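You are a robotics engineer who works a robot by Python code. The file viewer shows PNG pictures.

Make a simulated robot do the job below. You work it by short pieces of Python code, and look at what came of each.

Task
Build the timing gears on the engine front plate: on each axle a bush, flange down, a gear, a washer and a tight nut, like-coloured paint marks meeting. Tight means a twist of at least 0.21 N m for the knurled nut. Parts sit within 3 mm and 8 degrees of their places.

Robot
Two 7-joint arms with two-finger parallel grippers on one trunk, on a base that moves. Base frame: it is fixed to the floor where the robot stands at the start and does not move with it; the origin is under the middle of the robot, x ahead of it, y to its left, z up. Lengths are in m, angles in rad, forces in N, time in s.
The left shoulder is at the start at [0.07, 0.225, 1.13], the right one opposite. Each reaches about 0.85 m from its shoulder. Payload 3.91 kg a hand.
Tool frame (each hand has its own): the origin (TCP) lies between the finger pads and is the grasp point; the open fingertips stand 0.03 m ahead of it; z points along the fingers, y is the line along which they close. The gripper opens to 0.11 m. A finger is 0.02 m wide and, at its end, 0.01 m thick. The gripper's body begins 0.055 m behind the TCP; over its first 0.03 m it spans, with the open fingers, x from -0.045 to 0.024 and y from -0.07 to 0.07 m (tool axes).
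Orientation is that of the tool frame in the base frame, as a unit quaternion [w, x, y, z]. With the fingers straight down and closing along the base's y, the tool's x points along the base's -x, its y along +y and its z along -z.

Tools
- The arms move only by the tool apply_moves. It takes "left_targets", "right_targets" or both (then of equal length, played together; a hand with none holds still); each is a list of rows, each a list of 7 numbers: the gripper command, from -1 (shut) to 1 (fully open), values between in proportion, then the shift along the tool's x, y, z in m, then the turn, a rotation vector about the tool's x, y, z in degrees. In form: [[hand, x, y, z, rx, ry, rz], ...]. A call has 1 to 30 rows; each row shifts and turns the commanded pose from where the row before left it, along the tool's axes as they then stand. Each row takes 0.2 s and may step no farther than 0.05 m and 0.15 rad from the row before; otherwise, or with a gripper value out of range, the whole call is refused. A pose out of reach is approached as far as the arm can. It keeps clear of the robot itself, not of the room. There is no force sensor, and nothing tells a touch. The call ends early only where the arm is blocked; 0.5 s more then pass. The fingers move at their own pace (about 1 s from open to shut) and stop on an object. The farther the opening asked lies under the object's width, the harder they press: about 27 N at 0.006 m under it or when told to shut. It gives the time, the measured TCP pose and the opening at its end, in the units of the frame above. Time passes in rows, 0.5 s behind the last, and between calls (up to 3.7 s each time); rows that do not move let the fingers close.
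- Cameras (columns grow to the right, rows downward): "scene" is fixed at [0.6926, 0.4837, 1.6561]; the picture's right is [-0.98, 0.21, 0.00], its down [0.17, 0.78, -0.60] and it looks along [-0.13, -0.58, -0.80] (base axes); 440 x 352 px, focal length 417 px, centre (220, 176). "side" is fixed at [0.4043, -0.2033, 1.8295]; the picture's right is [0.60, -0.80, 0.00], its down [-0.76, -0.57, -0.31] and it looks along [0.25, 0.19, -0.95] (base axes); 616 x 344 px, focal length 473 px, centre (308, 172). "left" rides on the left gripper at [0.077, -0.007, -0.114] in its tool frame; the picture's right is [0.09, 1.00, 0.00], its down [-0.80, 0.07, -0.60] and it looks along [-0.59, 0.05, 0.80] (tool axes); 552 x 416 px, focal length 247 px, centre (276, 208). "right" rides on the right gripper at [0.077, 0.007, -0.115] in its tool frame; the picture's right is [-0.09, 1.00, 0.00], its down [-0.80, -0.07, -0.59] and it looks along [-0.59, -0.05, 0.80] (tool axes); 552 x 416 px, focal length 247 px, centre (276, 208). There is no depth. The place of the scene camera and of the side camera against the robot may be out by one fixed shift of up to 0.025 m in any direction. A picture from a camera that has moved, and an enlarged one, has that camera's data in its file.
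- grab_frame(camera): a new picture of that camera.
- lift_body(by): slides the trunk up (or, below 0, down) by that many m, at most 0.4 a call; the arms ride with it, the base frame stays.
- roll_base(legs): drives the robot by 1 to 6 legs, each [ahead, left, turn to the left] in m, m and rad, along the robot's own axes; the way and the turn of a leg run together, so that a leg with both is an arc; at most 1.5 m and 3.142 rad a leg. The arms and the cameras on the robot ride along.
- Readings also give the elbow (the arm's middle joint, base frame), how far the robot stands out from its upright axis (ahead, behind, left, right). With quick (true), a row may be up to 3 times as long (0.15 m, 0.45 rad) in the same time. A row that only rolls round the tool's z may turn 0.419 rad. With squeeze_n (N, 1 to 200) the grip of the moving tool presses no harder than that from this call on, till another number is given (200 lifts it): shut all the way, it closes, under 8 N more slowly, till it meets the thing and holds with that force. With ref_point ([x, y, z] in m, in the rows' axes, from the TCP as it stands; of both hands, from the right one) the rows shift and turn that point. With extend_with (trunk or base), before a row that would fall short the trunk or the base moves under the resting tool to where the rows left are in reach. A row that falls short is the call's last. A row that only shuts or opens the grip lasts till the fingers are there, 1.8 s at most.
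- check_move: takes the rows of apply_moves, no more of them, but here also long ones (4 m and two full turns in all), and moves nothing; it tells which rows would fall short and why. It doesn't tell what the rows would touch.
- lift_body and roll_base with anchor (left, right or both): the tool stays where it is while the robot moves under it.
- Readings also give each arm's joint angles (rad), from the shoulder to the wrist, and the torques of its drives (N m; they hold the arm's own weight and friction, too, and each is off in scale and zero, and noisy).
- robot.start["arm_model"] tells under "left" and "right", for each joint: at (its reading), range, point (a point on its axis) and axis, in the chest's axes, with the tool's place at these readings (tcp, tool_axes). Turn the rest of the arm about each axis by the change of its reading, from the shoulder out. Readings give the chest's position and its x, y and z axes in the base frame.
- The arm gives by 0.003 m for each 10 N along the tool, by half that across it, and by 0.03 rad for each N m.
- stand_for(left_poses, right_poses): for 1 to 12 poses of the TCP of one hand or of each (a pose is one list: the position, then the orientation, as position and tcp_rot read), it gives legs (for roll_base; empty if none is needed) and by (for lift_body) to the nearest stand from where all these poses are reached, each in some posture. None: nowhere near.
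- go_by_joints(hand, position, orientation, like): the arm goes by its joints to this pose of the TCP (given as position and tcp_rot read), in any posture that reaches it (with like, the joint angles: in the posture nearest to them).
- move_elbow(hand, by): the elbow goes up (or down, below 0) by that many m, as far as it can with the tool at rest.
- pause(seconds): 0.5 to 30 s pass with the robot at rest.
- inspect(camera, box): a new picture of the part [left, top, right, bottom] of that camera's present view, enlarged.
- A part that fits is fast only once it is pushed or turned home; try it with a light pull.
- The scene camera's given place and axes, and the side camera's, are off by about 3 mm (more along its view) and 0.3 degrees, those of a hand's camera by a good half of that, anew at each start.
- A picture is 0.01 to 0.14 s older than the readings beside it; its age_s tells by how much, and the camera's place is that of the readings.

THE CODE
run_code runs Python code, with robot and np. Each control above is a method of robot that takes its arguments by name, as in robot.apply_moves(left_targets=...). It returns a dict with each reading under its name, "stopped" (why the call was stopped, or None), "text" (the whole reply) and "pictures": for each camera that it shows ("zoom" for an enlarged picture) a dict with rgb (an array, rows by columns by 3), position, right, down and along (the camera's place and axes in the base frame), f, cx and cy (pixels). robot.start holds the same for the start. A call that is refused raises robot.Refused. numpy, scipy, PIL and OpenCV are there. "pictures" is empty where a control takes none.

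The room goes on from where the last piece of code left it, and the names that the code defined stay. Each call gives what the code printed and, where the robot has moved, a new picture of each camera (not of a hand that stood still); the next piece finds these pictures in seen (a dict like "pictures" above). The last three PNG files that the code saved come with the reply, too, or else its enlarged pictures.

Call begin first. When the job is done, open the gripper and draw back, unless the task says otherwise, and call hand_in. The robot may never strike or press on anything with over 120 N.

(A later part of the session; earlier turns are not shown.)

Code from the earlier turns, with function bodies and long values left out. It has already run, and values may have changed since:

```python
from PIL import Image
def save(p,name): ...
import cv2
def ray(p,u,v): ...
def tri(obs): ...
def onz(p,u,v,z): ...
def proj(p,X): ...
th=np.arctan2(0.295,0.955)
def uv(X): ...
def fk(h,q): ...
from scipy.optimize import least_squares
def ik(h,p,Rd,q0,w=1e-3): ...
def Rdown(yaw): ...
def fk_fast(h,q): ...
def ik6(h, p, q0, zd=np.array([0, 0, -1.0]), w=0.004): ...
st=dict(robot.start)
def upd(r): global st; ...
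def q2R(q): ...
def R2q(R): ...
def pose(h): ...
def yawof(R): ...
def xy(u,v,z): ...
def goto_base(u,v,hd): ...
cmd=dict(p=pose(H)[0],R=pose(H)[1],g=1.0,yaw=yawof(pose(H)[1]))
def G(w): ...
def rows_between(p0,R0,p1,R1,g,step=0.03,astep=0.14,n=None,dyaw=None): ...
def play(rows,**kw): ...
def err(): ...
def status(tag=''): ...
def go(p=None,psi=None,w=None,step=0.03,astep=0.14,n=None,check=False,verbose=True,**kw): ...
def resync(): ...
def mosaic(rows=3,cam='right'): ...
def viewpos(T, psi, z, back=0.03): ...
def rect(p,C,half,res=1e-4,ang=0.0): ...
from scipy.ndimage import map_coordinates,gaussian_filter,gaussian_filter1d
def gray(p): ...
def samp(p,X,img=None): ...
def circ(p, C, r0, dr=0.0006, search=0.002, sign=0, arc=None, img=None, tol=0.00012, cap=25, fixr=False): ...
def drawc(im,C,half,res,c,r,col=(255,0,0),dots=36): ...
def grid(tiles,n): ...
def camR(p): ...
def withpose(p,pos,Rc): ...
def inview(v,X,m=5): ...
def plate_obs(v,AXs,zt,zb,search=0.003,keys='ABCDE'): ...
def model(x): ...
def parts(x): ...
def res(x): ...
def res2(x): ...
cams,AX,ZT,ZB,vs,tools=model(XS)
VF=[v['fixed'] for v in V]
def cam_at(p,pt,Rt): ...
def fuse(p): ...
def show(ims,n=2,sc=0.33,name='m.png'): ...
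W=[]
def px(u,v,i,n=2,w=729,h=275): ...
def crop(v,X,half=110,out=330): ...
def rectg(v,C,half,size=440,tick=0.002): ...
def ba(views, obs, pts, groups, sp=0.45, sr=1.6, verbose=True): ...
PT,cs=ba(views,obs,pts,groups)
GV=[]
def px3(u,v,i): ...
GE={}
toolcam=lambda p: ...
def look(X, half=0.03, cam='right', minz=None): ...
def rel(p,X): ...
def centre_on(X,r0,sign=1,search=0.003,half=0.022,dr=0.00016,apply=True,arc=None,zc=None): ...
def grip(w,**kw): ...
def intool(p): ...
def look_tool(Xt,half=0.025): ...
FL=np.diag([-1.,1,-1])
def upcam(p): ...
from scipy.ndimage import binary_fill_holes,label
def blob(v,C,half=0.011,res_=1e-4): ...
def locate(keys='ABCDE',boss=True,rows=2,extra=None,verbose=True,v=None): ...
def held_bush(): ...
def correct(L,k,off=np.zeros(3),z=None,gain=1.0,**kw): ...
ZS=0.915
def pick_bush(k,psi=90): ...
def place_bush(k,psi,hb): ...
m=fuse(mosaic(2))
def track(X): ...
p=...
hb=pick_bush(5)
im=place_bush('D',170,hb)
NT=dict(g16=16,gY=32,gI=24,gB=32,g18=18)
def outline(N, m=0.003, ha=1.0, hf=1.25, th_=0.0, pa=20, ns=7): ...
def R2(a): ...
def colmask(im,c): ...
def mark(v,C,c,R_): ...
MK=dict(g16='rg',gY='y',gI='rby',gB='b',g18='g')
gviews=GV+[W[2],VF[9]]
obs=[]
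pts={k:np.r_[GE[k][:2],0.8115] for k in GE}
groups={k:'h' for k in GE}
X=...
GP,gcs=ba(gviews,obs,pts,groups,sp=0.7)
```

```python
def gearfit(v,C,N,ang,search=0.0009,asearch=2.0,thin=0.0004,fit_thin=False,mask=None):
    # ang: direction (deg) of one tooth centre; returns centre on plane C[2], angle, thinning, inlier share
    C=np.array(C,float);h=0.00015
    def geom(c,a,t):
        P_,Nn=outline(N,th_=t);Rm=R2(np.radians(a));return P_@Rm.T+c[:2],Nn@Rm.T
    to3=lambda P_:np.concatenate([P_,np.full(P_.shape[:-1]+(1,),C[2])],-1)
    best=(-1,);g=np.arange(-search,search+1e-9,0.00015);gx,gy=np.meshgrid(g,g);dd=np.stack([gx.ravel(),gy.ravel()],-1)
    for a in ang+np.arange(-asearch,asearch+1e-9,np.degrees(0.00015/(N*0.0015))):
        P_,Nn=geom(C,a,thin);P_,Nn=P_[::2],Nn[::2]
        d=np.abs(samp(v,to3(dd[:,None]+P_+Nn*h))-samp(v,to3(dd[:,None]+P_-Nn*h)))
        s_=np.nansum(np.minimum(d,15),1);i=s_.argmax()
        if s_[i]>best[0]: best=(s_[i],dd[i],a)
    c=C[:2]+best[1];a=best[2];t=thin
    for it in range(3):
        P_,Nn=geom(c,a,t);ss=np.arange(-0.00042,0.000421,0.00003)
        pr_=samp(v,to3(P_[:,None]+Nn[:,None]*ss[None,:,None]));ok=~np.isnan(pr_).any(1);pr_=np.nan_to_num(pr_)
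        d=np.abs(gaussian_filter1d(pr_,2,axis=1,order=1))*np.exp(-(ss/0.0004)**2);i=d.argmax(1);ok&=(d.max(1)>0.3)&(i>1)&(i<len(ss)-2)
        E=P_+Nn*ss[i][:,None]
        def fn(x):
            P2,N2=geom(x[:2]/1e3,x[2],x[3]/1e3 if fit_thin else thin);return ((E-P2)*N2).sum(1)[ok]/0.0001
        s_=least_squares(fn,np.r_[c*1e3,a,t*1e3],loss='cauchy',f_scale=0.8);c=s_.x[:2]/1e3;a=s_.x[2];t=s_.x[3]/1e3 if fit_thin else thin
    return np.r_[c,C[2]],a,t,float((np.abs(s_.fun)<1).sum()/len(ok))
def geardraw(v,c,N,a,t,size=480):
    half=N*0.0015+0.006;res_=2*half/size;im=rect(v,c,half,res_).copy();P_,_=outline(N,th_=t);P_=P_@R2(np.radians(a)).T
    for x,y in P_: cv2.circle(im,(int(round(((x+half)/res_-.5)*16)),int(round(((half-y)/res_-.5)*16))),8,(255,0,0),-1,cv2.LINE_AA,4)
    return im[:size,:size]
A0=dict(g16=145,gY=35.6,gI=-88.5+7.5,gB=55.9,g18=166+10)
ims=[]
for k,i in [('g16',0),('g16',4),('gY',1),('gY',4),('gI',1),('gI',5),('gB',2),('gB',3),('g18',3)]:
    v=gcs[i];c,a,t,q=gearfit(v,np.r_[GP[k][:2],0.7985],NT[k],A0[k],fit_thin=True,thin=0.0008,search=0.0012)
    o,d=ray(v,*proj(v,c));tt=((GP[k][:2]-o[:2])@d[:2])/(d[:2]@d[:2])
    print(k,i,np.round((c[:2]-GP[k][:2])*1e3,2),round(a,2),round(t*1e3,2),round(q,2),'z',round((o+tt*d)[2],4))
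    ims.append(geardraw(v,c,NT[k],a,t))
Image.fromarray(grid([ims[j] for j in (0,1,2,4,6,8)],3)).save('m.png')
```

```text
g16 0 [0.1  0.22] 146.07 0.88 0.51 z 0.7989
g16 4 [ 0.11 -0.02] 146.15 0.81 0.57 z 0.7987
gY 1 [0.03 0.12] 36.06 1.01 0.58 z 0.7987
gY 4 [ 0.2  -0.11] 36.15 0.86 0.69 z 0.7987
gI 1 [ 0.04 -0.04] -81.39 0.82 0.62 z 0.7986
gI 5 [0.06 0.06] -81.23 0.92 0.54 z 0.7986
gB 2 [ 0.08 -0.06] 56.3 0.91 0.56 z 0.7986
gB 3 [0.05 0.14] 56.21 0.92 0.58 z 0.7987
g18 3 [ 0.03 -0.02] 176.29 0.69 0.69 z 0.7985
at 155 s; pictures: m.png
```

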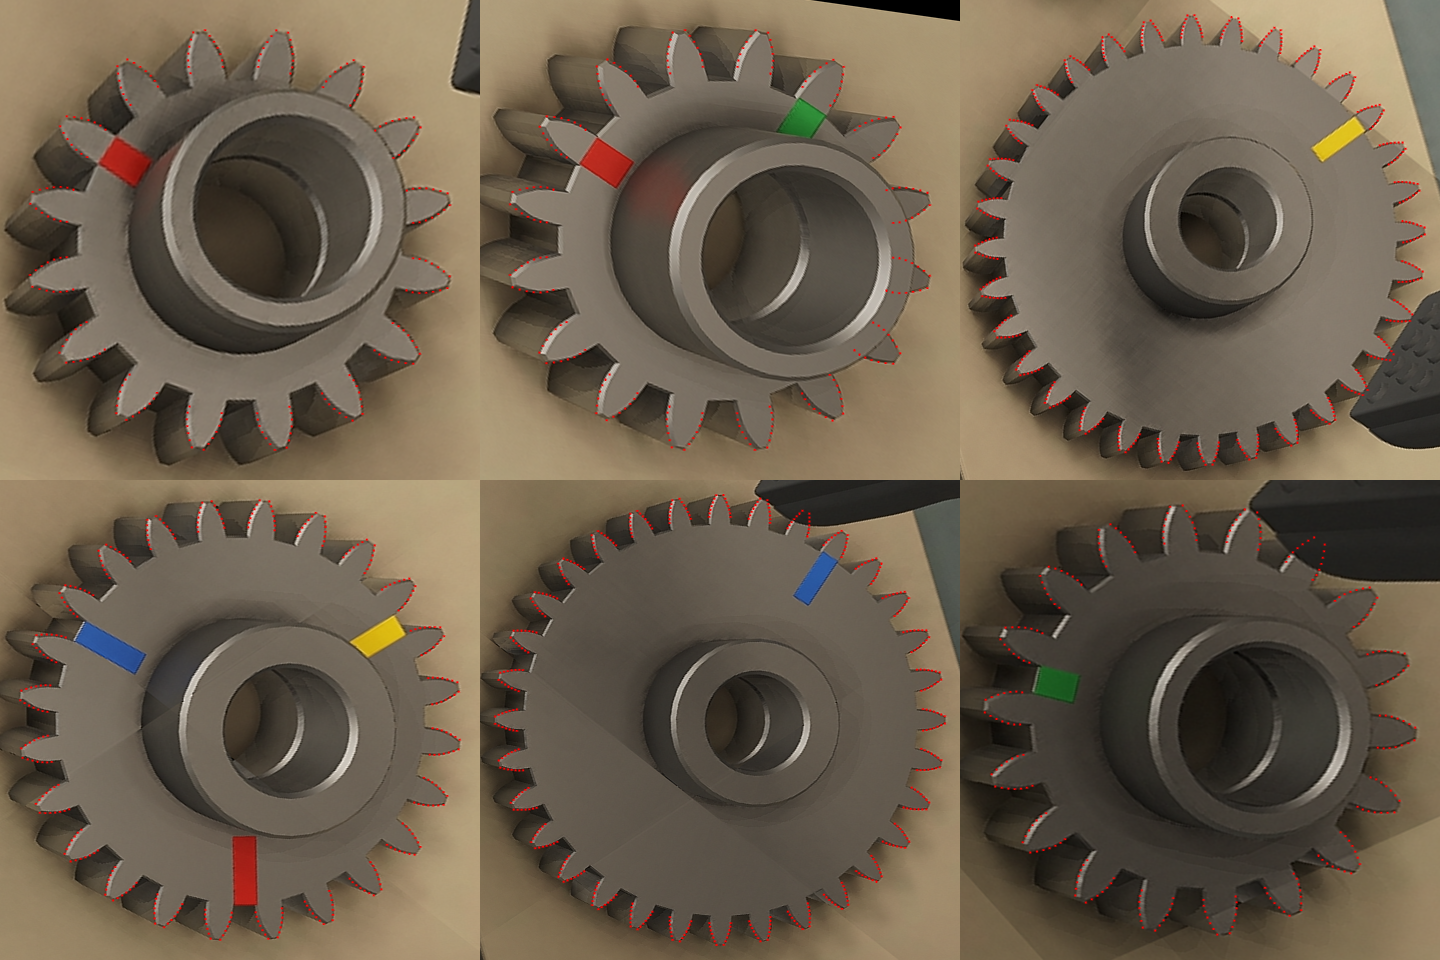

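```python
TA=dict(g16=146.1,gY=36.1,gI=-81.3,gB=56.25,g18=176.3)   # a tooth direction on the tray
def dirn(a,b): d=AX[b]-AX[a];return np.degrees(np.arctan2(d[1],d[0]))
TT=dict(g16=dirn('D','C'),gY=dirn('B','C'),gI=dirn('C','D')+7.5,gB=dirn('A','C'),g18=dirn('E','D')+10)
GAX=dict(g16='D',gY='B',gI='C',gB='A',g18='E');HD=dict(g16=0.0286,g18=0.0295,gY=0.0355,gI=0.0355,gB=0.0355)
wrap=lambda a:(a+180)%360-180
print({k:round(wrap(TT[k]-TA[k]),2) for k in TA})
def cmosaic():
    img=np.zeros((416*3,552*2,3),np.uint8);meta=None
    for j in range(3):
        for i in (1,2):
            z=robot.inspect(camera='right',box=[138*i,104*j,138*(i+1),104*(j+1)])['pictures']['zoom']
            img[416*j:416*(j+1),552*(i-1):552*i]=z['rgb']
            if meta is None: meta={k:v for k,v in z.items() if k!='rgb'}
    meta['rgb']=img;return fuse(meta)
def approach_gear(k,psi):
    g=GP[k]
    go(np.r_[cmd['p'][:2],ZS],verbose=False)
    go(np.r_[g[:2],ZS],psi=psi,w=HD[k]+0.018,verbose=False)
    go(np.r_[g[:2],0.85])
    p,f,d=centre_on(g,0.01115,sign=0)
    assert f[2]>0.6 and np.linalg.norm(d)<0.004
    go(np.r_[(cmd['p']+d)[:2],0.8325],step=0.007,verbose=False)
    p,f,d=centre_on(g,0.01115,sign=0)
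    assert np.linalg.norm(d)<0.003
    if np.linalg.norm(d)>0.0007:
        go(cmd['p']+d,verbose=False);p,f,d=centre_on(g,0.01115,sign=0)
    status();return p,f
p,f=approach_gear('gI',80);save(p,'z1.png')
```

```text
{'g16': np.float64(-129.85), 'gY': np.float64(100.19), 'gI': np.float64(-74.95), 'gB': np.float64(-159.99), 'g18': np.float64(-60.06)}
 p [ 0.8892 -0.0795  0.8476] psi 80.0 err mm [ 0.15 -0.48 -2.4 ] deg [0.   0.   0.21] w 0.0531 q [-0.51  1.88 -0.18  0.98 -1.08  0.61  0.84] elb [ 0.54 -0.39  1.2 ] zc 1.1301
seen [889.49 -78.72 812.06] r 11.139 q 0.96 in tool [-0.73 -0.36 37.16]
seen [889.49 -78.44 812.06] r 11.162 q 0.89 in tool [ 0.57  0.27 19.31]
 p [ 0.8901 -0.0765  0.8307] psi 80.0 err mm [ 0.78  1.73 -1.8 ] deg [0.   0.   0.21] w 0.0531 q [-0.6   1.87 -0.14  0.98 -1.03  0.61  0.87] elb [ 0.54 -0.39  1.19] zc 1.13
at 161 s; pictures: scene, right, side, z1.png
```

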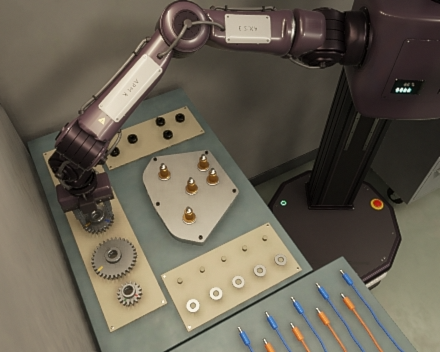

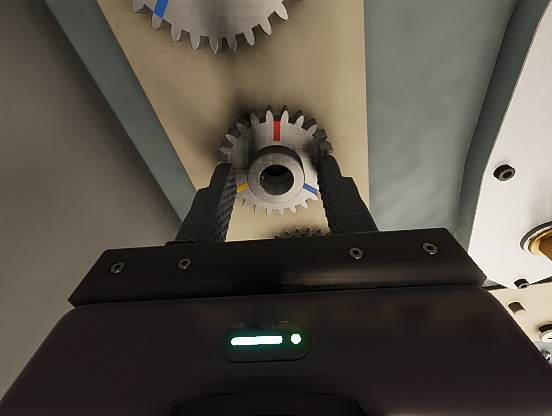

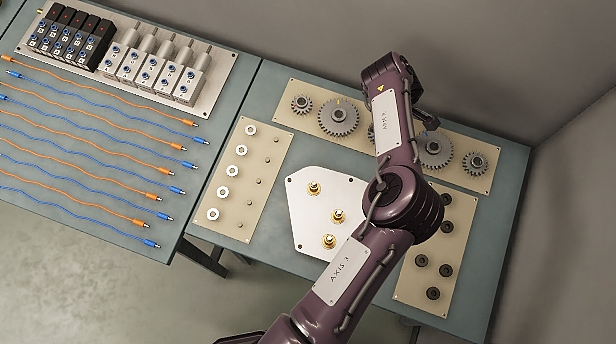

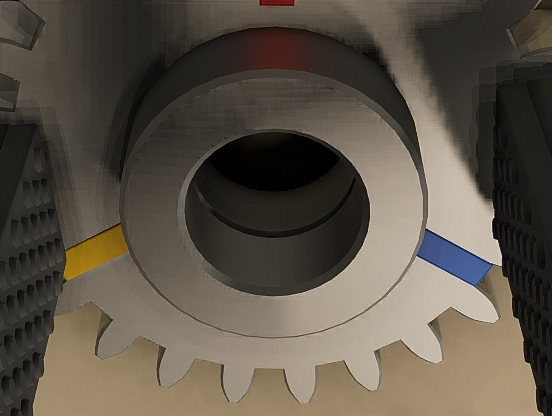

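```python
def held_gear(k,a0,zh=0.0193,v=None):
    m=cmosaic() if v is None else v
    u_=upcam(m);u_.pop('g',None)
    f=circ(u_,[0,0,-zh],0.01115,dr=0.00016,search=0.002,sign=0)
    # distance from the apparent size of the bore
    zc=u_['position'][2];z2=zc-(zc+zh)*0.01115/f[1]
    zuse=-zh if abs(z2+zh)<0.0006 else z2
    c=onz(u_,*proj(u_,f[0]),zuse)
    c2,a,t,q=gearfit(u_,c-[0,0,0.0134],NT[k],a0,thin=0.00087,search=0.0007)
    print('held',k,'hub',np.round(c*1e3,2),'z by size %.2f q %.2f'%(z2*1e3,f[2]),'face',np.round(c2*1e3,2),'ang %.2f q %.2f'%(a,q))
    return dict(hub=c,face=c2,a=a,img=geardraw(u_,c2,NT[k],a,t))
def take_gear(k):
    w=grip(HD[k]-0.012);print('width',w);assert abs(w-HD[k])<0.004
    go(cmd['p']+[0,0,0.022],step=0.005,verbose=False)
    go(np.r_[cmd['p'][:2],ZS],step=0.02)
    return held_gear(k,TA[k]-np.degrees(cmd['yaw']))
hg=take_gear('gI');Image.fromarray(hg['img']).save('z1.png')
```

```text
width 0.0357
 p [ 0.8891 -0.0787  0.9126] psi 80.0 err mm [-0.22 -0.47 -2.4 ] deg [-0.01  0.16  0.21] w 0.0357 q [-0.37  1.97 -0.26  0.98 -1.22  0.67  0.77] elb [ 0.53 -0.39  1.23] zc 1.1313
held gI hub [ -0.51   0.03 -19.3 ] z by size -19.65 q 0.86 face [ -0.55   0.1  -32.7 ] ang -178.68 q 0.47
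at 164 s; pictures: scene, right, side, z1.png
```

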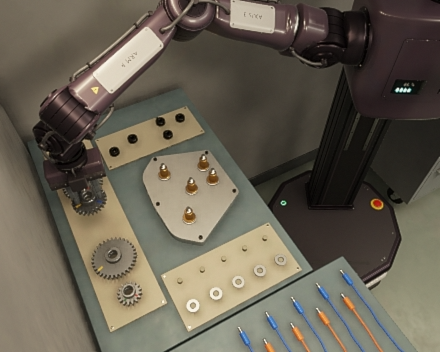

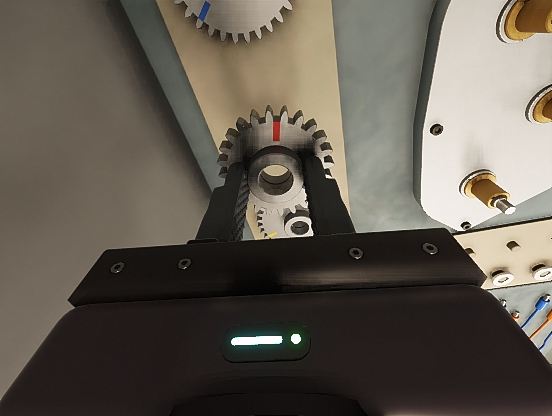

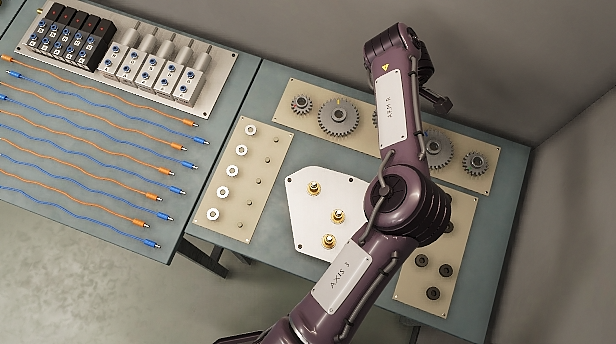

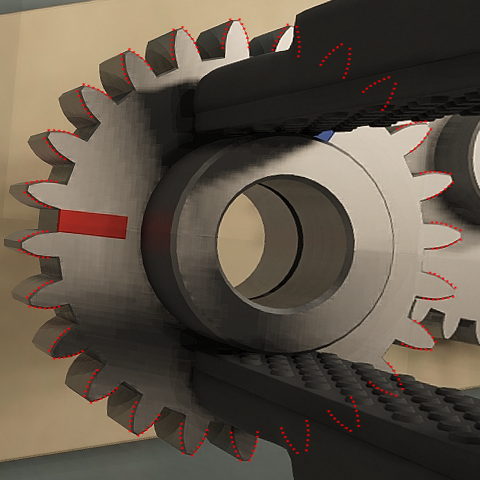

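```python
def psi_for(k,hg,near,ang=None):
    ps=(TT[k] if ang is None else ang)-hg['a']-np.degrees(th);return near+wrap(ps-near)
def gear_state(L,hg):
    pt,Rt=L['tool'];c=pt+Rt@FL@(hg['face']-[0,0,0.0125]);return c,hg['a']+np.degrees(yawof(Rt))
def gear_step(k,hg,L,z,tgt=None,ang=None,gain=0.8,step=0.004):
    c,a=gear_state(L,hg);tgt=AX[k if k in AX else GAX[k]] if tgt is None else tgt;ang=TT[k] if ang is None else ang
    e=tgt-c[:2];ea=wrap(ang-a)
    print('  bottom z %.4f off mm'%c[2],np.round(-e*1e3,2),'angle off %.2f'%-ea,'tool z - cmd %.2f'%((L['tool'][0][2]-cmd['p'][2])*1e3))
    if z is not None: go(np.r_[cmd['p'][:2]+gain*e,z],psi=np.degrees(cmd['yaw']-th)+gain*ea,step=step,verbose=False)
    return c,e,ea
k='gI'
go(np.r_[AX['C'],ZS],psi=psi_for(k,hg,5),step=0.025)
go(np.r_[AX['C'],0.901],verbose=False);L=locate(boss=False)
hg=held_gear(k,hg['a'],-hg['hub'][2])
gear_step(k,hg,L,0.884);L=locate(boss=False)
gear_step(k,hg,L,None)
show([L],1,0.6)
```

```text
p [ 0.6534 -0.1103  0.9129] psi 5.3 err mm [-0.46  0.75 -2.1 ] deg [-0.16  0.2   0.16] w 0.0357 q [ 0.77  2.24 -0.99  2.17 -1.23  0.32  2.65] elb [ 0.42 -0.52  1.26] zc 1.1284
locate ['b0', 'b2', 'Dt', 'Et'] max res 0.4 tool-cmd mm [-0.14  0.21 -2.35] deg [-0.25  0.11  0.3 ] sd [0.07 0.07 0.13 0.84 1.24 0.47]
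held gI hub [  1.07  -0.09 -21.62] z by size -21.62 q 0.61 face [  0.81  -0.09 -35.02] ang -178.39 q 0.48
  bottom z 0.8511 off mm [0.56 0.23] angle off 0.59 tool z - cmd -2.35
locate ['b0', 'b2', 'Ct', 'Dt', 'Et'] max res 0.4 tool-cmd mm [-0.19 -0.95 -1.15] deg [-0.25  0.09  0.28] sd [0.05 0.05 0.09 0.73 1.12 0.43]
  bottom z 0.8353 off mm [ 0.07 -1.11] angle off 0.10 tool z - cmd -1.15
at 169 s; pictures: scene, right, side, m.png
```

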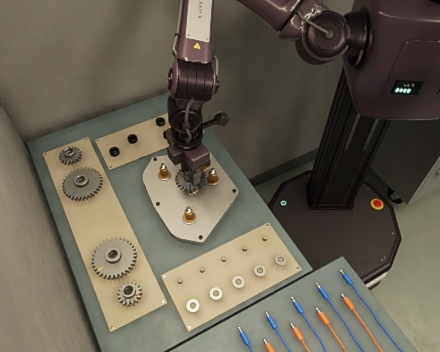

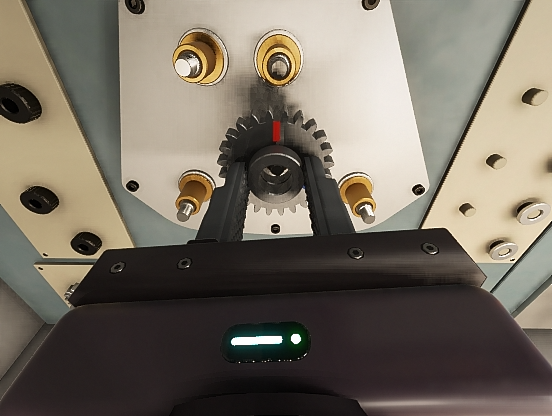

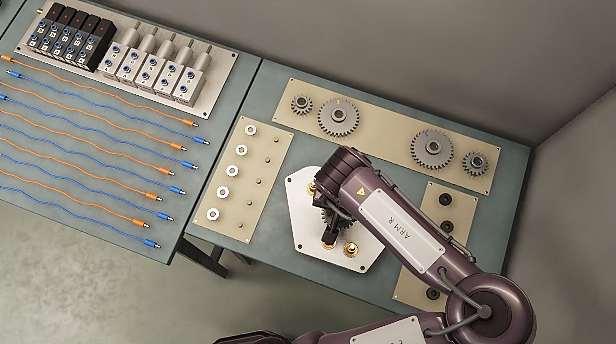

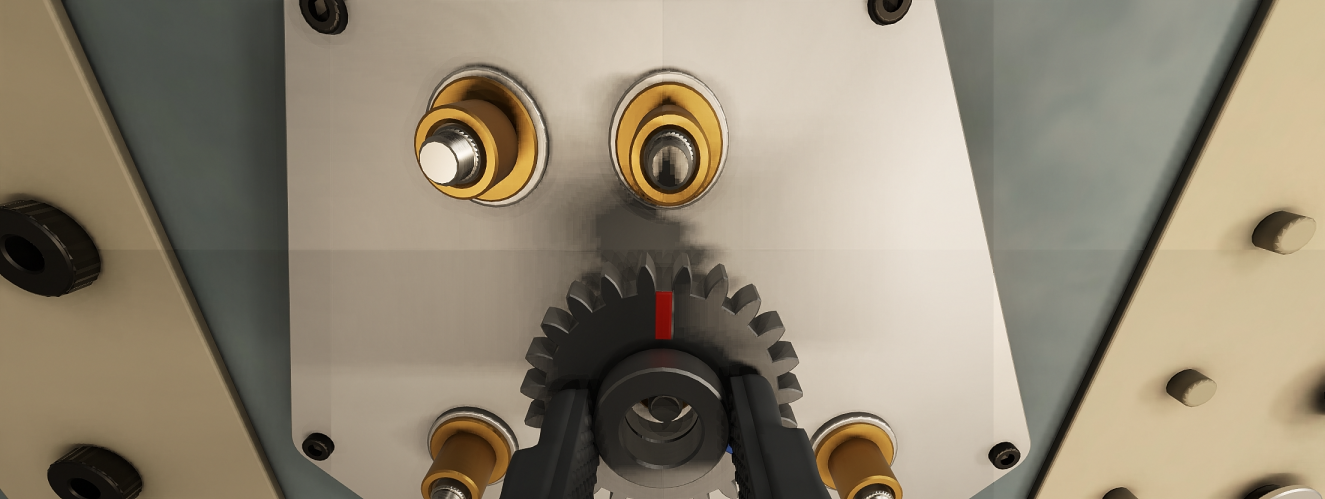

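```python
def gearfit3(v,C,N,ang,search=0.0012,asearch=2.0,thin=0.00087):
    # as gearfit, but also finds the height of the face from the size of the ring of teeth
    c,a,t,q=gearfit(v,C,N,ang,search=search,asearch=asearch,thin=thin)
    P0,N0=outline(N,th_=thin);o=v['position']
    for it in range(4):
        Rm=R2(np.radians(a));P_=P0@Rm.T+c[:2];Nn=N0@Rm.T;ss=np.arange(-0.00042,0.000421,0.00003)
        Q=P_[:,None]+Nn[:,None]*ss[None,:,None]
        pr_=samp(v,np.concatenate([Q,np.full(Q.shape[:-1]+(1,),c[2])],-1));ok=~np.isnan(pr_).any(1);pr_=np.nan_to_num(pr_)
        d=np.abs(gaussian_filter1d(pr_,2,axis=1,order=1))*np.exp(-(ss/0.0004)**2);i=d.argmax(1);ok&=(d.max(1)>0.3)&(i>1)&(i<len(ss)-2)
        E=P_+Nn*ss[i][:,None];z0=c[2]
        def fn(x):
            Rm=R2(np.radians(x[3]));E2=o[:2]+(E-o[:2])*(o[2]-x[2]/1e3)/(o[2]-z0)
            return ((E2-P0@Rm.T-x[:2]/1e3)*(N0@Rm.T)).sum(1)[ok]/0.0001
        s_=least_squares(fn,np.r_[c*1e3,a],loss='cauchy',f_scale=0.8);c=s_.x[:3]/1e3;a=s_.x[3]
    return c,a,float((np.abs(s_.fun)<1).sum()/len(ok))
def held_gear(k,a0,zf=0.0327,v=None,verbose=True):
    m=cmosaic() if v is None else v
    u_=upcam(m)
    c2,a,q=gearfit3(u_,[0,0,-zf],NT[k],a0)
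    f=circ(u_,c2+[0,0,0.0134],0.01115,dr=0.00016,search=0.0006,sign=0)
    if verbose: print('held',k,'face',np.round(c2*1e3,2),'ang %.2f q %.2f'%(a,q),'hub',None if f is None else (np.round(f[0]*1e3,2),round(f[1]*1e3,2),round(f[2],2)))
    return dict(face=c2,a=a,q=q,img=geardraw(u_,c2,NT[k],a,0.00087))
hg=held_gear(k,hg['a']);Image.fromarray(hg['img']).save('z1.png')
for kk,i in [('gI',1),('gI',5),('gY',1),('g16',0),('g18',3)]: print(kk,gearfit3(gcs[i],np.r_[GP[kk][:2],0.7986],NT[kk],TA[kk]))
gear_step(k,hg,L,None)
```

```text
held gI face [ -0.55   0.04 -32.72] ang -178.68 q 0.60 hub (array([ -0.5 ,   0.05, -19.32]), np.float64(11.13), 0.78)
gI (array([ 0.8891, -0.079 ,  0.7985]), np.float64(-81.37640195145072), 0.5982142857142857)
gI (array([ 0.8893, -0.0789,  0.798 ]), np.float64(-81.2066898292057), 0.5386904761904762)
gY (array([0.8577, 0.0318, 0.7973]), np.float64(36.052393069183516), 0.5223214285714286)
g16 (array([0.8321, 0.1233, 0.7953]), np.float64(146.27717696368012), 0.6339285714285714)
g18 (array([ 0.9518, -0.2946,  0.7995]), np.float64(176.3110607573873), 0.6626984126984127)
  bottom z 0.8376 off mm [-1.24 -1.5 ] angle off -0.18 tool z - cmd -1.15
at 169 s; pictures: z1.png
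```

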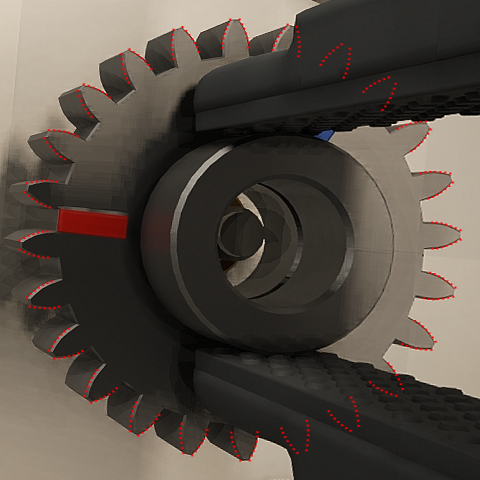

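```python
def held_gear(k,a0,zf=0.0327,v=None,verbose=True):
    m=cmosaic() if v is None else v
    u_=upcam(m)
    c2,a,t,q=gearfit(u_,[0,0,-zf],NT[k],a0,search=0.0015,thin=0.00087)
    f=circ(u_,c2+[0,0,0.0134],0.01115,dr=0.00016,search=0.0006,sign=0)
    if verbose: print('held',k,'face',np.round(c2*1e3,2),'ang %.2f q %.2f'%(a,q),'hub',None if f is None else (np.round(f[0]*1e3,2),round(float(f[1])*1e3,2),round(f[2],2)))
    return dict(face=c2,a=a,q=q,img=geardraw(u_,c2,NT[k],a,0.00087))
def settle(k,hg,L,z,tol=0.0004,atol=0.3,ang=None,tgt=None,n=5):
    for i in range(n):
        gear_step(k,hg,L,z,gain=0.7,ang=ang,tgt=tgt);L=locate(boss=False,verbose=False)
        c,a=gear_state(L,hg)
        if np.linalg.norm((AX[GAX[k]] if tgt is None else tgt)-c[:2])<tol and abs(wrap((TT[k] if ang is None else ang)-a))<atol: break
    gear_step(k,hg,L,None,ang=ang,tgt=tgt);return L
L=settle(k,hg,L,0.882)
for z in (0.875,0.866,0.857):
    gear_step(k,hg,L,z,gain=0.5,step=0.003);L=locate(boss=False,verbose=False)
    assert L['tool'][0][2]-cmd['p'][2]<0.001
gear_step(k,hg,L,None);hg=held_gear(k,hg['a']);show([L],1,0.6)
```

```text
bottom z 0.8376 off mm [-1.24 -1.5 ] angle off -0.18 tool z - cmd -1.15
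  bottom z 0.8352 off mm [-1.   -0.25] angle off -0.16 tool z - cmd -1.55
  bottom z 0.8351 off mm [-0.    0.27] angle off -0.18 tool z - cmd -1.73
  bottom z 0.8351 off mm [-0.    0.27] angle off -0.18 tool z - cmd -1.73
  bottom z 0.8287 off mm [-0.25 -0.62] angle off -0.20 tool z - cmd -1.11
  bottom z 0.8197 off mm [0.49 0.36] angle off -0.20 tool z - cmd -1.09
  bottom z 0.8107 off mm [0.28 0.32] angle off 0.24 tool z - cmd -1.09
held gI face [ -0.57   0.05 -32.7 ] ang -178.70 q 0.54 hub (array([ -0.29,  -0.13, -19.3 ]), 10.93, 0.62)
at 173 s; pictures: scene, right, side, m.png
```

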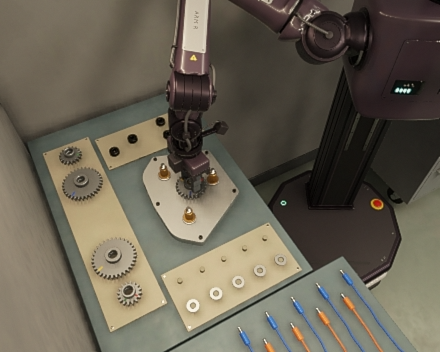

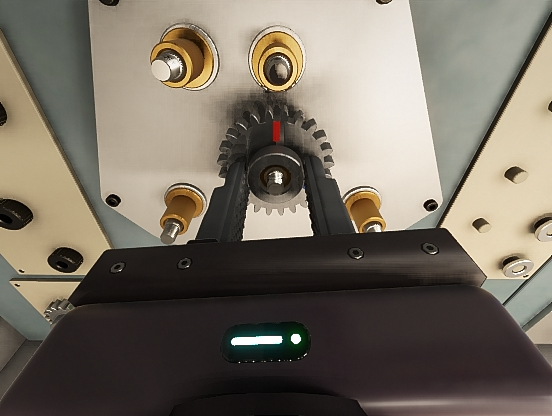

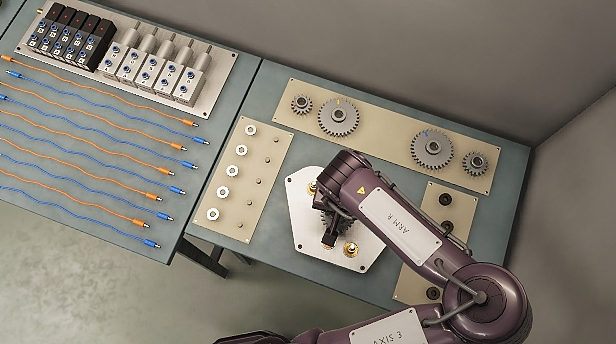

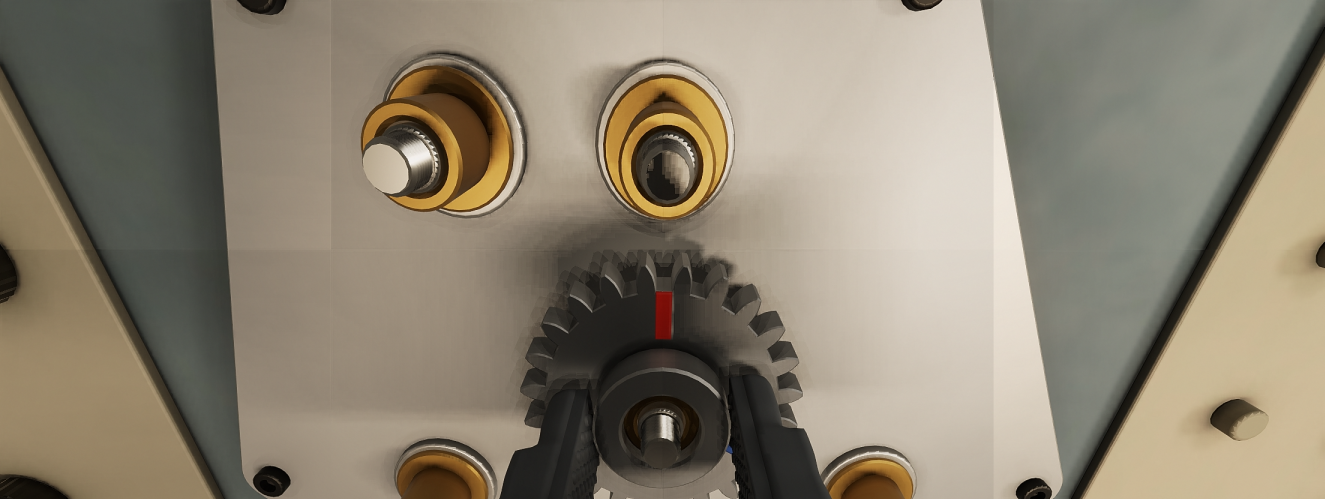

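```python
def seat(k,hg,L,zs,ang=None):
    for z in zs:
        gear_step(k,hg,L,z,gain=0.4,step=0.003,ang=ang);L=locate(boss=False,verbose=False)
        if L['tool'][0][2]-cmd['p'][2]>0.0006: break
    gear_step(k,hg,L,None,ang=ang);return L
L=seat(k,hg,L,(0.853,0.8515,0.850,0.8485))
hg2=held_gear(k,hg['a']);show([L],1,0.5)
```

```text
bottom z 0.8107 off mm [0.26 0.32] angle off 0.23 tool z - cmd -1.09
  bottom z 0.8070 off mm [0.24 0.46] angle off 0.29 tool z - cmd -0.80
  bottom z 0.8063 off mm [0.12 0.32] angle off 0.24 tool z - cmd -0.05
  bottom z 0.8063 off mm [0.16 0.4 ] angle off -0.20 tool z - cmd 1.46
held gI face [ -0.57   0.05 -32.7 ] ang -178.70 q 0.56 hub (array([ -0.51,   0.05, -19.3 ]), 11.13, 0.82)
at 175 s; pictures: scene, right, side, m.png
```

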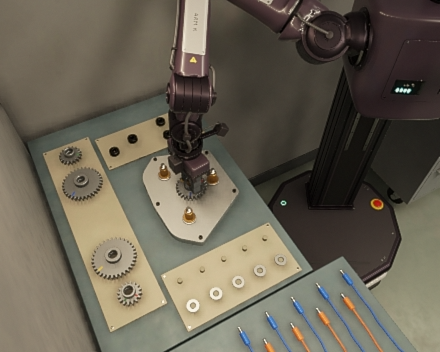

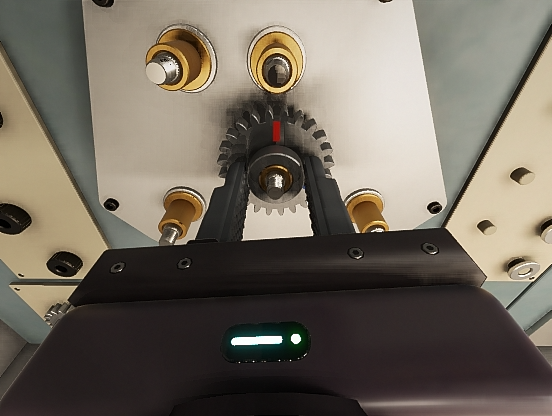

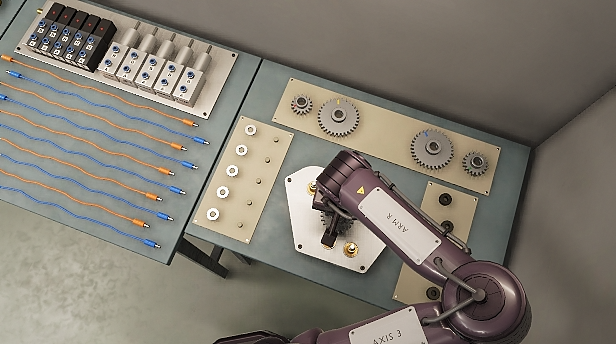

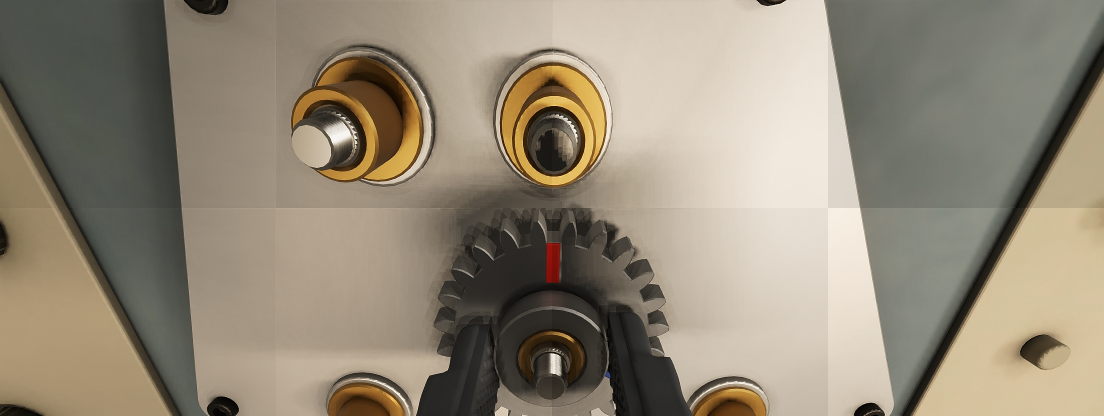

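```python
ZF=0.8188
GS={}
def check_gear(L,k,verbose=True):
    c,a,t,q=gearfit(L,np.r_[AX[GAX[k]],ZF],NT[k],TT[k],search=0.0012,asearch=4,thin=0.00087)
    GS[k]=(c,a)
    if verbose: print('on plate',k,'off mm',np.round((c[:2]-AX[GAX[k]])*1e3,2),'angle off %.2f q %.2f'%(a-TT[k],q))
    return geardraw(L,c,NT[k],a,t)
def release_gear(k):
    go(cmd['p']+[0,0,0.001],verbose=False)
    grip(HD[k]+0.010);go(np.r_[cmd['p'][:2],0.905],step=0.012,verbose=False)
    L=locate(boss=False,rows=3);return L,check_gear(L,k)
L,im=release_gear('gI');Image.fromarray(im).save('z1.png')
p,f=approach_gear('g16',0);save(p,'z2.png')
```

```text
locate ['b0', 'b1', 'b2', 'At', 'Bt', 'Dt', 'Et'] max res 0.9 tool-cmd mm [-0.91 -0.91 -0.54] deg [0.06 0.02 0.04] sd [0.07 0.07 0.09 0.78 1.14 0.37]
on plate gI off mm [0.12 0.53] angle off -0.17 q 0.60
 p [0.8308 0.1238 0.8484] psi 0.0 err mm [ 0.11  1.73 -1.6 ] deg [-0.13  0.1   0.2 ] w 0.0464 q [-1.15  2.28  0.25  0.83 -0.91  0.84  2.7 ] elb [ 0.55 -0.25  1.19] zc 1.129
seen [829.94 122.1  812.06] r 11.145 q 0.98 in tool [ 0.83 -0.34 37.38]
seen [830.55 122.45 812.06] r 10.942 q 0.60 in tool [-0.85  0.09 19.58]
seen [830.66 122.35 812.06] r 10.927 q 0.61 in tool [-0.5   0.09 20.32]
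 p [0.8297 0.1232 0.8322] psi 0.0 err mm [-1.01  1.4  -0.3 ] deg [0.1  0.13 0.44] w 0.0464 q [-1.14  2.29  0.17  0.88 -0.76  0.84  2.82] elb [ 0.55 -0.25  1.2 ] zc 1.1295
at 185 s; pictures: scene, right, side, z1.png, z2.png
```

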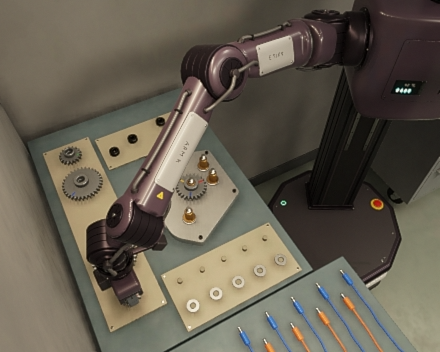

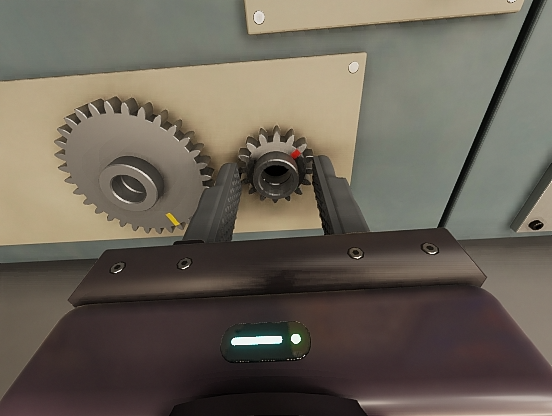

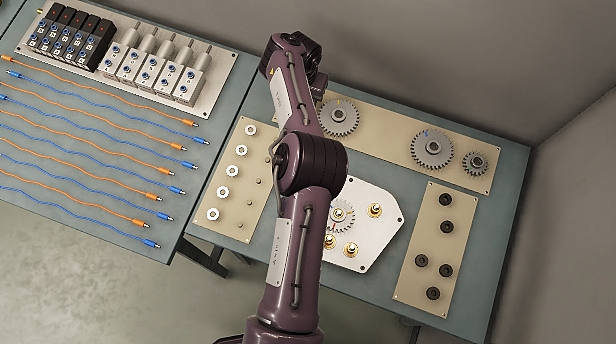

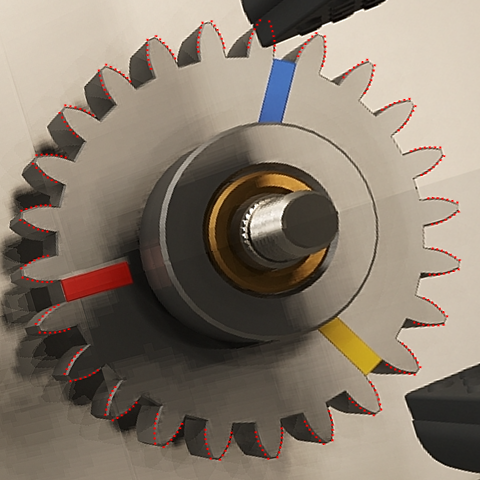

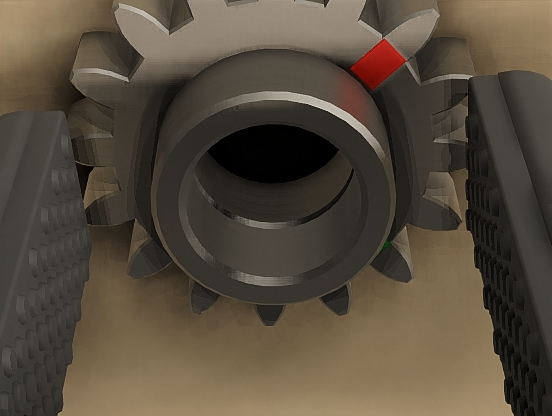

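```python
k='g16'
def take_gear(k,zf):
    w=grip(HD[k]-0.012);print('width',w);assert abs(w-HD[k])<0.004
    go(cmd['p']+[0,0,0.022],step=0.005,verbose=False)
    go(np.r_[cmd['p'][:2],ZS],step=0.02)
    return held_gear(k,TA[k]-np.degrees(cmd['yaw']),zf)
zf=0.0334
hg=take_gear(k,zf);Image.fromarray(hg['img']).save('z1.png')
go(xy(0.66,-0.22,ZS),psi=60,verbose=False)
go(np.r_[AX['D'],ZS],psi=psi_for(k,hg,230))
go(np.r_[AX['D'],0.901],verbose=False);L=locate(boss=False,rows=3)
hg=held_gear(k,hg['a'],zf)
Image.fromarray(check_gear(L,'gI')).save('z2.png')
gear_step(k,hg,L,None);show([L],1,0.6)
```

```text
width 0.0279
 p [0.8297 0.1241 0.9144] psi 0.0 err mm [-1.01  2.3  -0.6 ] deg [0.1  0.13 0.44] w 0.0279 q [-0.94  2.34  0.05  0.91 -0.9   0.94  2.72] elb [ 0.54 -0.25  1.24] zc 1.1294
held g16 face [  0.2    0.02 -33.4 ] ang 128.61 q 0.41 hub (array([  0.42,  -0.01, -20.  ]), 10.96, 0.64)
 p [ 0.5951 -0.1286  0.9134] psi 230.5 err mm [-1.16 -0.76 -1.6 ] deg [0.03 0.16 0.08] w 0.0279 q [ 0.76  2.39 -0.99  2.41 -1.11  0.33 -1.14] elb [ 0.38 -0.53  1.29] zc 1.1308
locate ['b2', 'b3', 'Ct'] max res 0.2 tool-cmd mm [-0.2  -0.41 -1.63] deg [-0.11  0.06  0.05] sd [0.1  0.1  0.16 1.29 1.14 0.59]
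held g16 face [  0.16  -0.02 -33.4 ] ang 128.92 q 0.38 hub (array([  0.13,   0.06, -20.  ]), 11.12, 0.8)
on plate gI off mm [0.29 0.64] angle off -0.20 q 0.56
  bottom z 0.8535 off mm [-0.33 -0.64] angle off 0.37 tool z - cmd -1.63
at 196 s; pictures: scene, right, side, z1.png, z2.png, m.png
```

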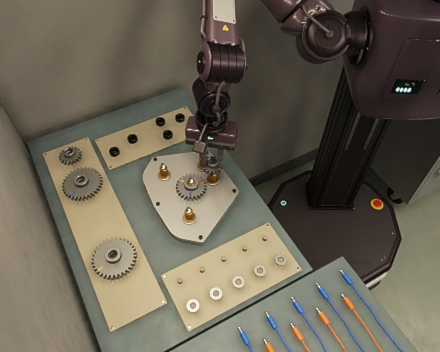

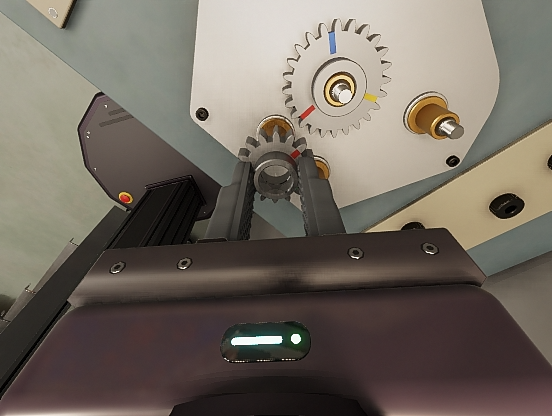

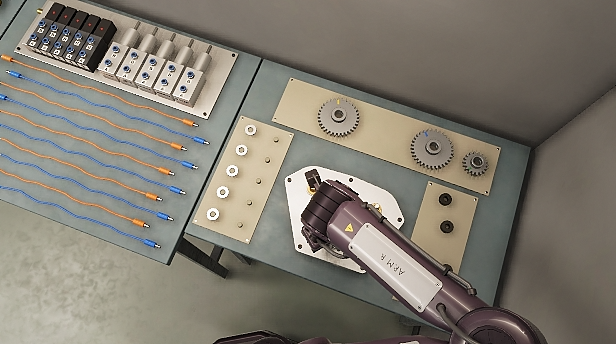

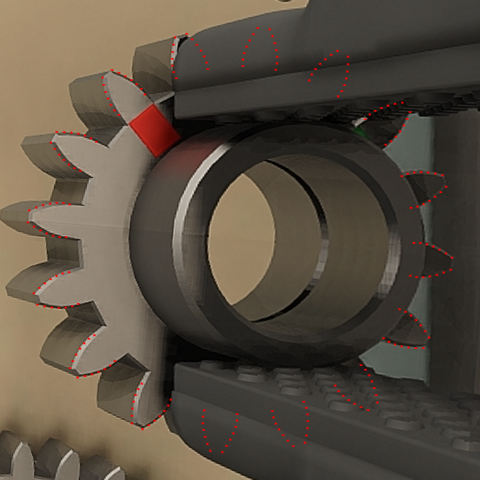

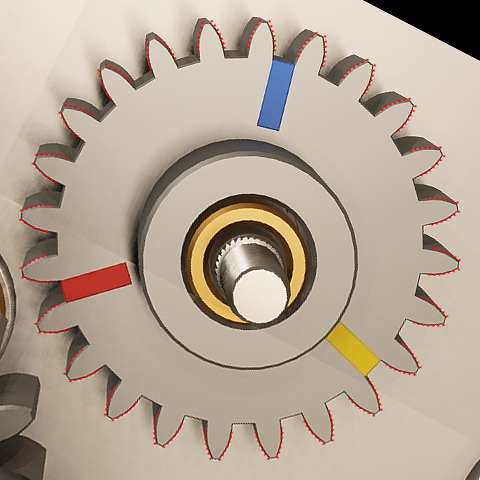

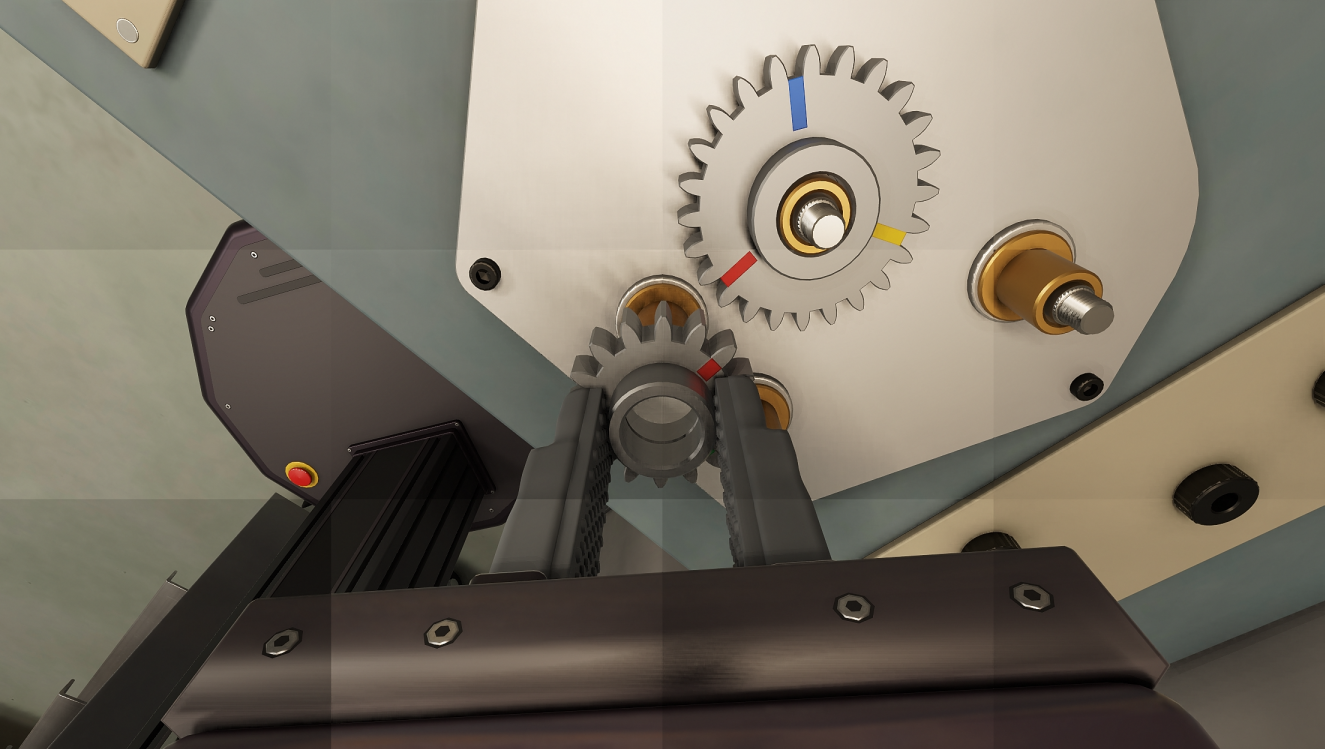

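```python
MATE=dict(g16=('gI',-7.5,0),gB=('gI',-127.5,0),gY=('gI',112.5,0),g18=('g16',-90,10))
def mesh_angle(k,c):
    mk,da,own=MATE[k];cm,am=GS[mk];a=np.radians(am+da);P_=cm[:2]+NT[mk]*0.0015*np.array([np.cos(a),np.sin(a)])
    d=P_-c[:2];return TT[k]+wrap(np.degrees(np.arctan2(d[1],d[0]))+own-TT[k])
def cmdz(hg,L,zb): # commanded height that brings the gear's underside to zb
    return cmd['p'][2]+zb-gear_state(L,hg)[0][2]
def to_mesh(k,hg,L):
    tgt=AX[GAX[k]];ang=mesh_angle(k,tgt);print('mesh angle off nominal %.2f'%(ang-TT[k]))
    gear_step(k,hg,L,cmdz(hg,L,0.838),ang=ang);L=locate(boss=False,verbose=False)
    L=settle(k,hg,L,cmdz(hg,L,0.8355),ang=ang,atol=0.5)
    e0=L['tool'][0][2]-cmd['p'][2]
    for zb in (0.829,0.8215):
        gear_step(k,hg,L,cmdz(hg,L,zb),gain=0.5,step=0.003,ang=ang);L=locate(boss=False,verbose=False)
        assert L['tool'][0][2]-cmd['p'][2]<e0+0.0018
    check_gear(L,MATE[k][0])
    for i in range(4):
        c,a=gear_state(L,hg);ang=mesh_angle(k,c)
        if abs(wrap(ang-a))*NT[k]*0.0015*np.pi/180<0.00015 and np.linalg.norm(c[:2]-tgt)<0.0006: break
        gear_step(k,hg,L,cmd['p'][2],gain=0.6,ang=ang);L=locate(boss=False,verbose=False)
    c,a=gear_state(L,hg);gear_step(k,hg,L,None,ang=mesh_angle(k,c));return L
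L=to_mesh(k,hg,L)
def meshview(k):
    a,b=AX[GAX[k]],AX[GAX[MATE[k][0]]];return look(np.r_[a+(b-a)/np.linalg.norm(b-a)*NT[k]*0.0015,0.823],0.028)
save(meshview(k),'z1.png')
```

```text
mesh angle off nominal 1.54
  bottom z 0.8535 off mm [-0.33 -0.64] angle off -1.18 tool z - cmd -1.63
  bottom z 0.8388 off mm [-0.92 -0.2 ] angle off -0.23 tool z - cmd -0.82
  bottom z 0.8350 off mm [-0.25 -0.69] angle off -0.20 tool z - cmd -1.35
  bottom z 0.8355 off mm [0.05 0.31] angle off 0.31 tool z - cmd -0.78
  bottom z 0.8355 off mm [0.05 0.31] angle off 0.31 tool z - cmd -0.78
  bottom z 0.8280 off mm [-0.29  0.9 ] angle off 0.33 tool z - cmd -1.75
on plate gI off mm [0.26 0.66] angle off -0.14 q 0.56
  bottom z 0.8214 off mm [0.41 0.32] angle off 0.29 tool z - cmd -1.84
at 200 s; pictures: scene, right, side, z1.png
```

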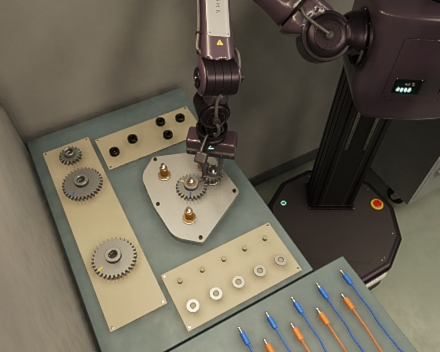

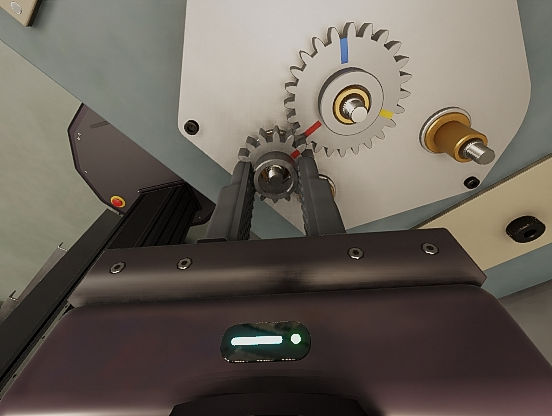

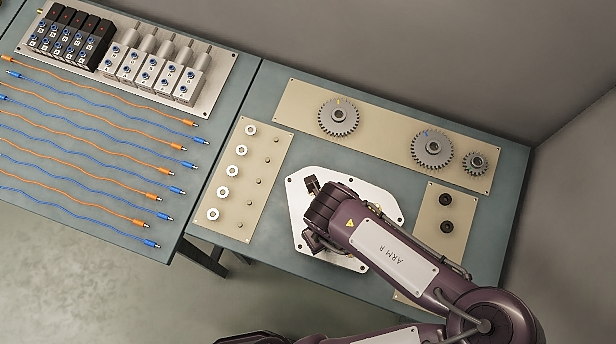

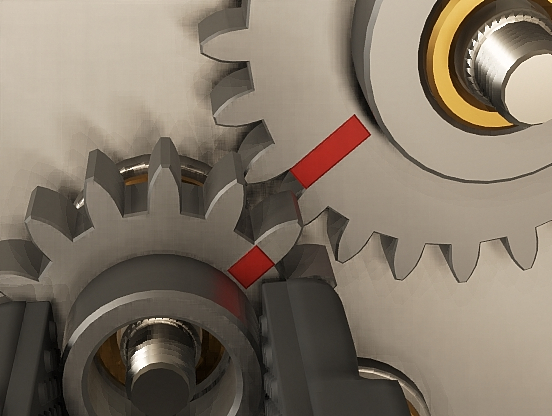

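```python
def into_mesh(k,hg,L):
    e0=L['tool'][0][2]-cmd['p'][2];zc=cmdz(hg,L,0.0)
    for zb in (0.818,0.8155,0.811,0.8075,0.805):
        go(np.r_[cmd['p'][:2],zc+zb],step=0.002,verbose=False);L=locate(boss=False,verbose=False)
        c,e,ea=gear_step(k,hg,L,None)
        if c[2]-zb>0.0022: print('held up');return L,False
    return L,True
L,ok=into_mesh(k,hg,L);print(ok)
held_gear(k,hg['a'],zf);check_gear(L,'gI')
save(meshview(k),'z1.png')
```

```text
bottom z 0.8183 off mm [0.35 0.27] angle off 1.46 tool z - cmd -1.53
  bottom z 0.8159 off mm [0.42 0.11] angle off 1.46 tool z - cmd -1.48
  bottom z 0.8114 off mm [0.4 0.1] angle off 1.45 tool z - cmd -1.39
  bottom z 0.8079 off mm [0.25 0.12] angle off 1.43 tool z - cmd -1.40
  bottom z 0.8064 off mm [ 0.94 -0.12] angle off 1.45 tool z - cmd -0.45
True
held g16 face [  0.18   0.01 -33.4 ] ang 128.97 q 0.33 hub (array([  0.12,   0.07, -20.  ]), 11.12, 0.8)
on plate gI off mm [0.26 0.68] angle off -0.15 q 0.62
at 203 s; pictures: scene, right, side, z1.png
```

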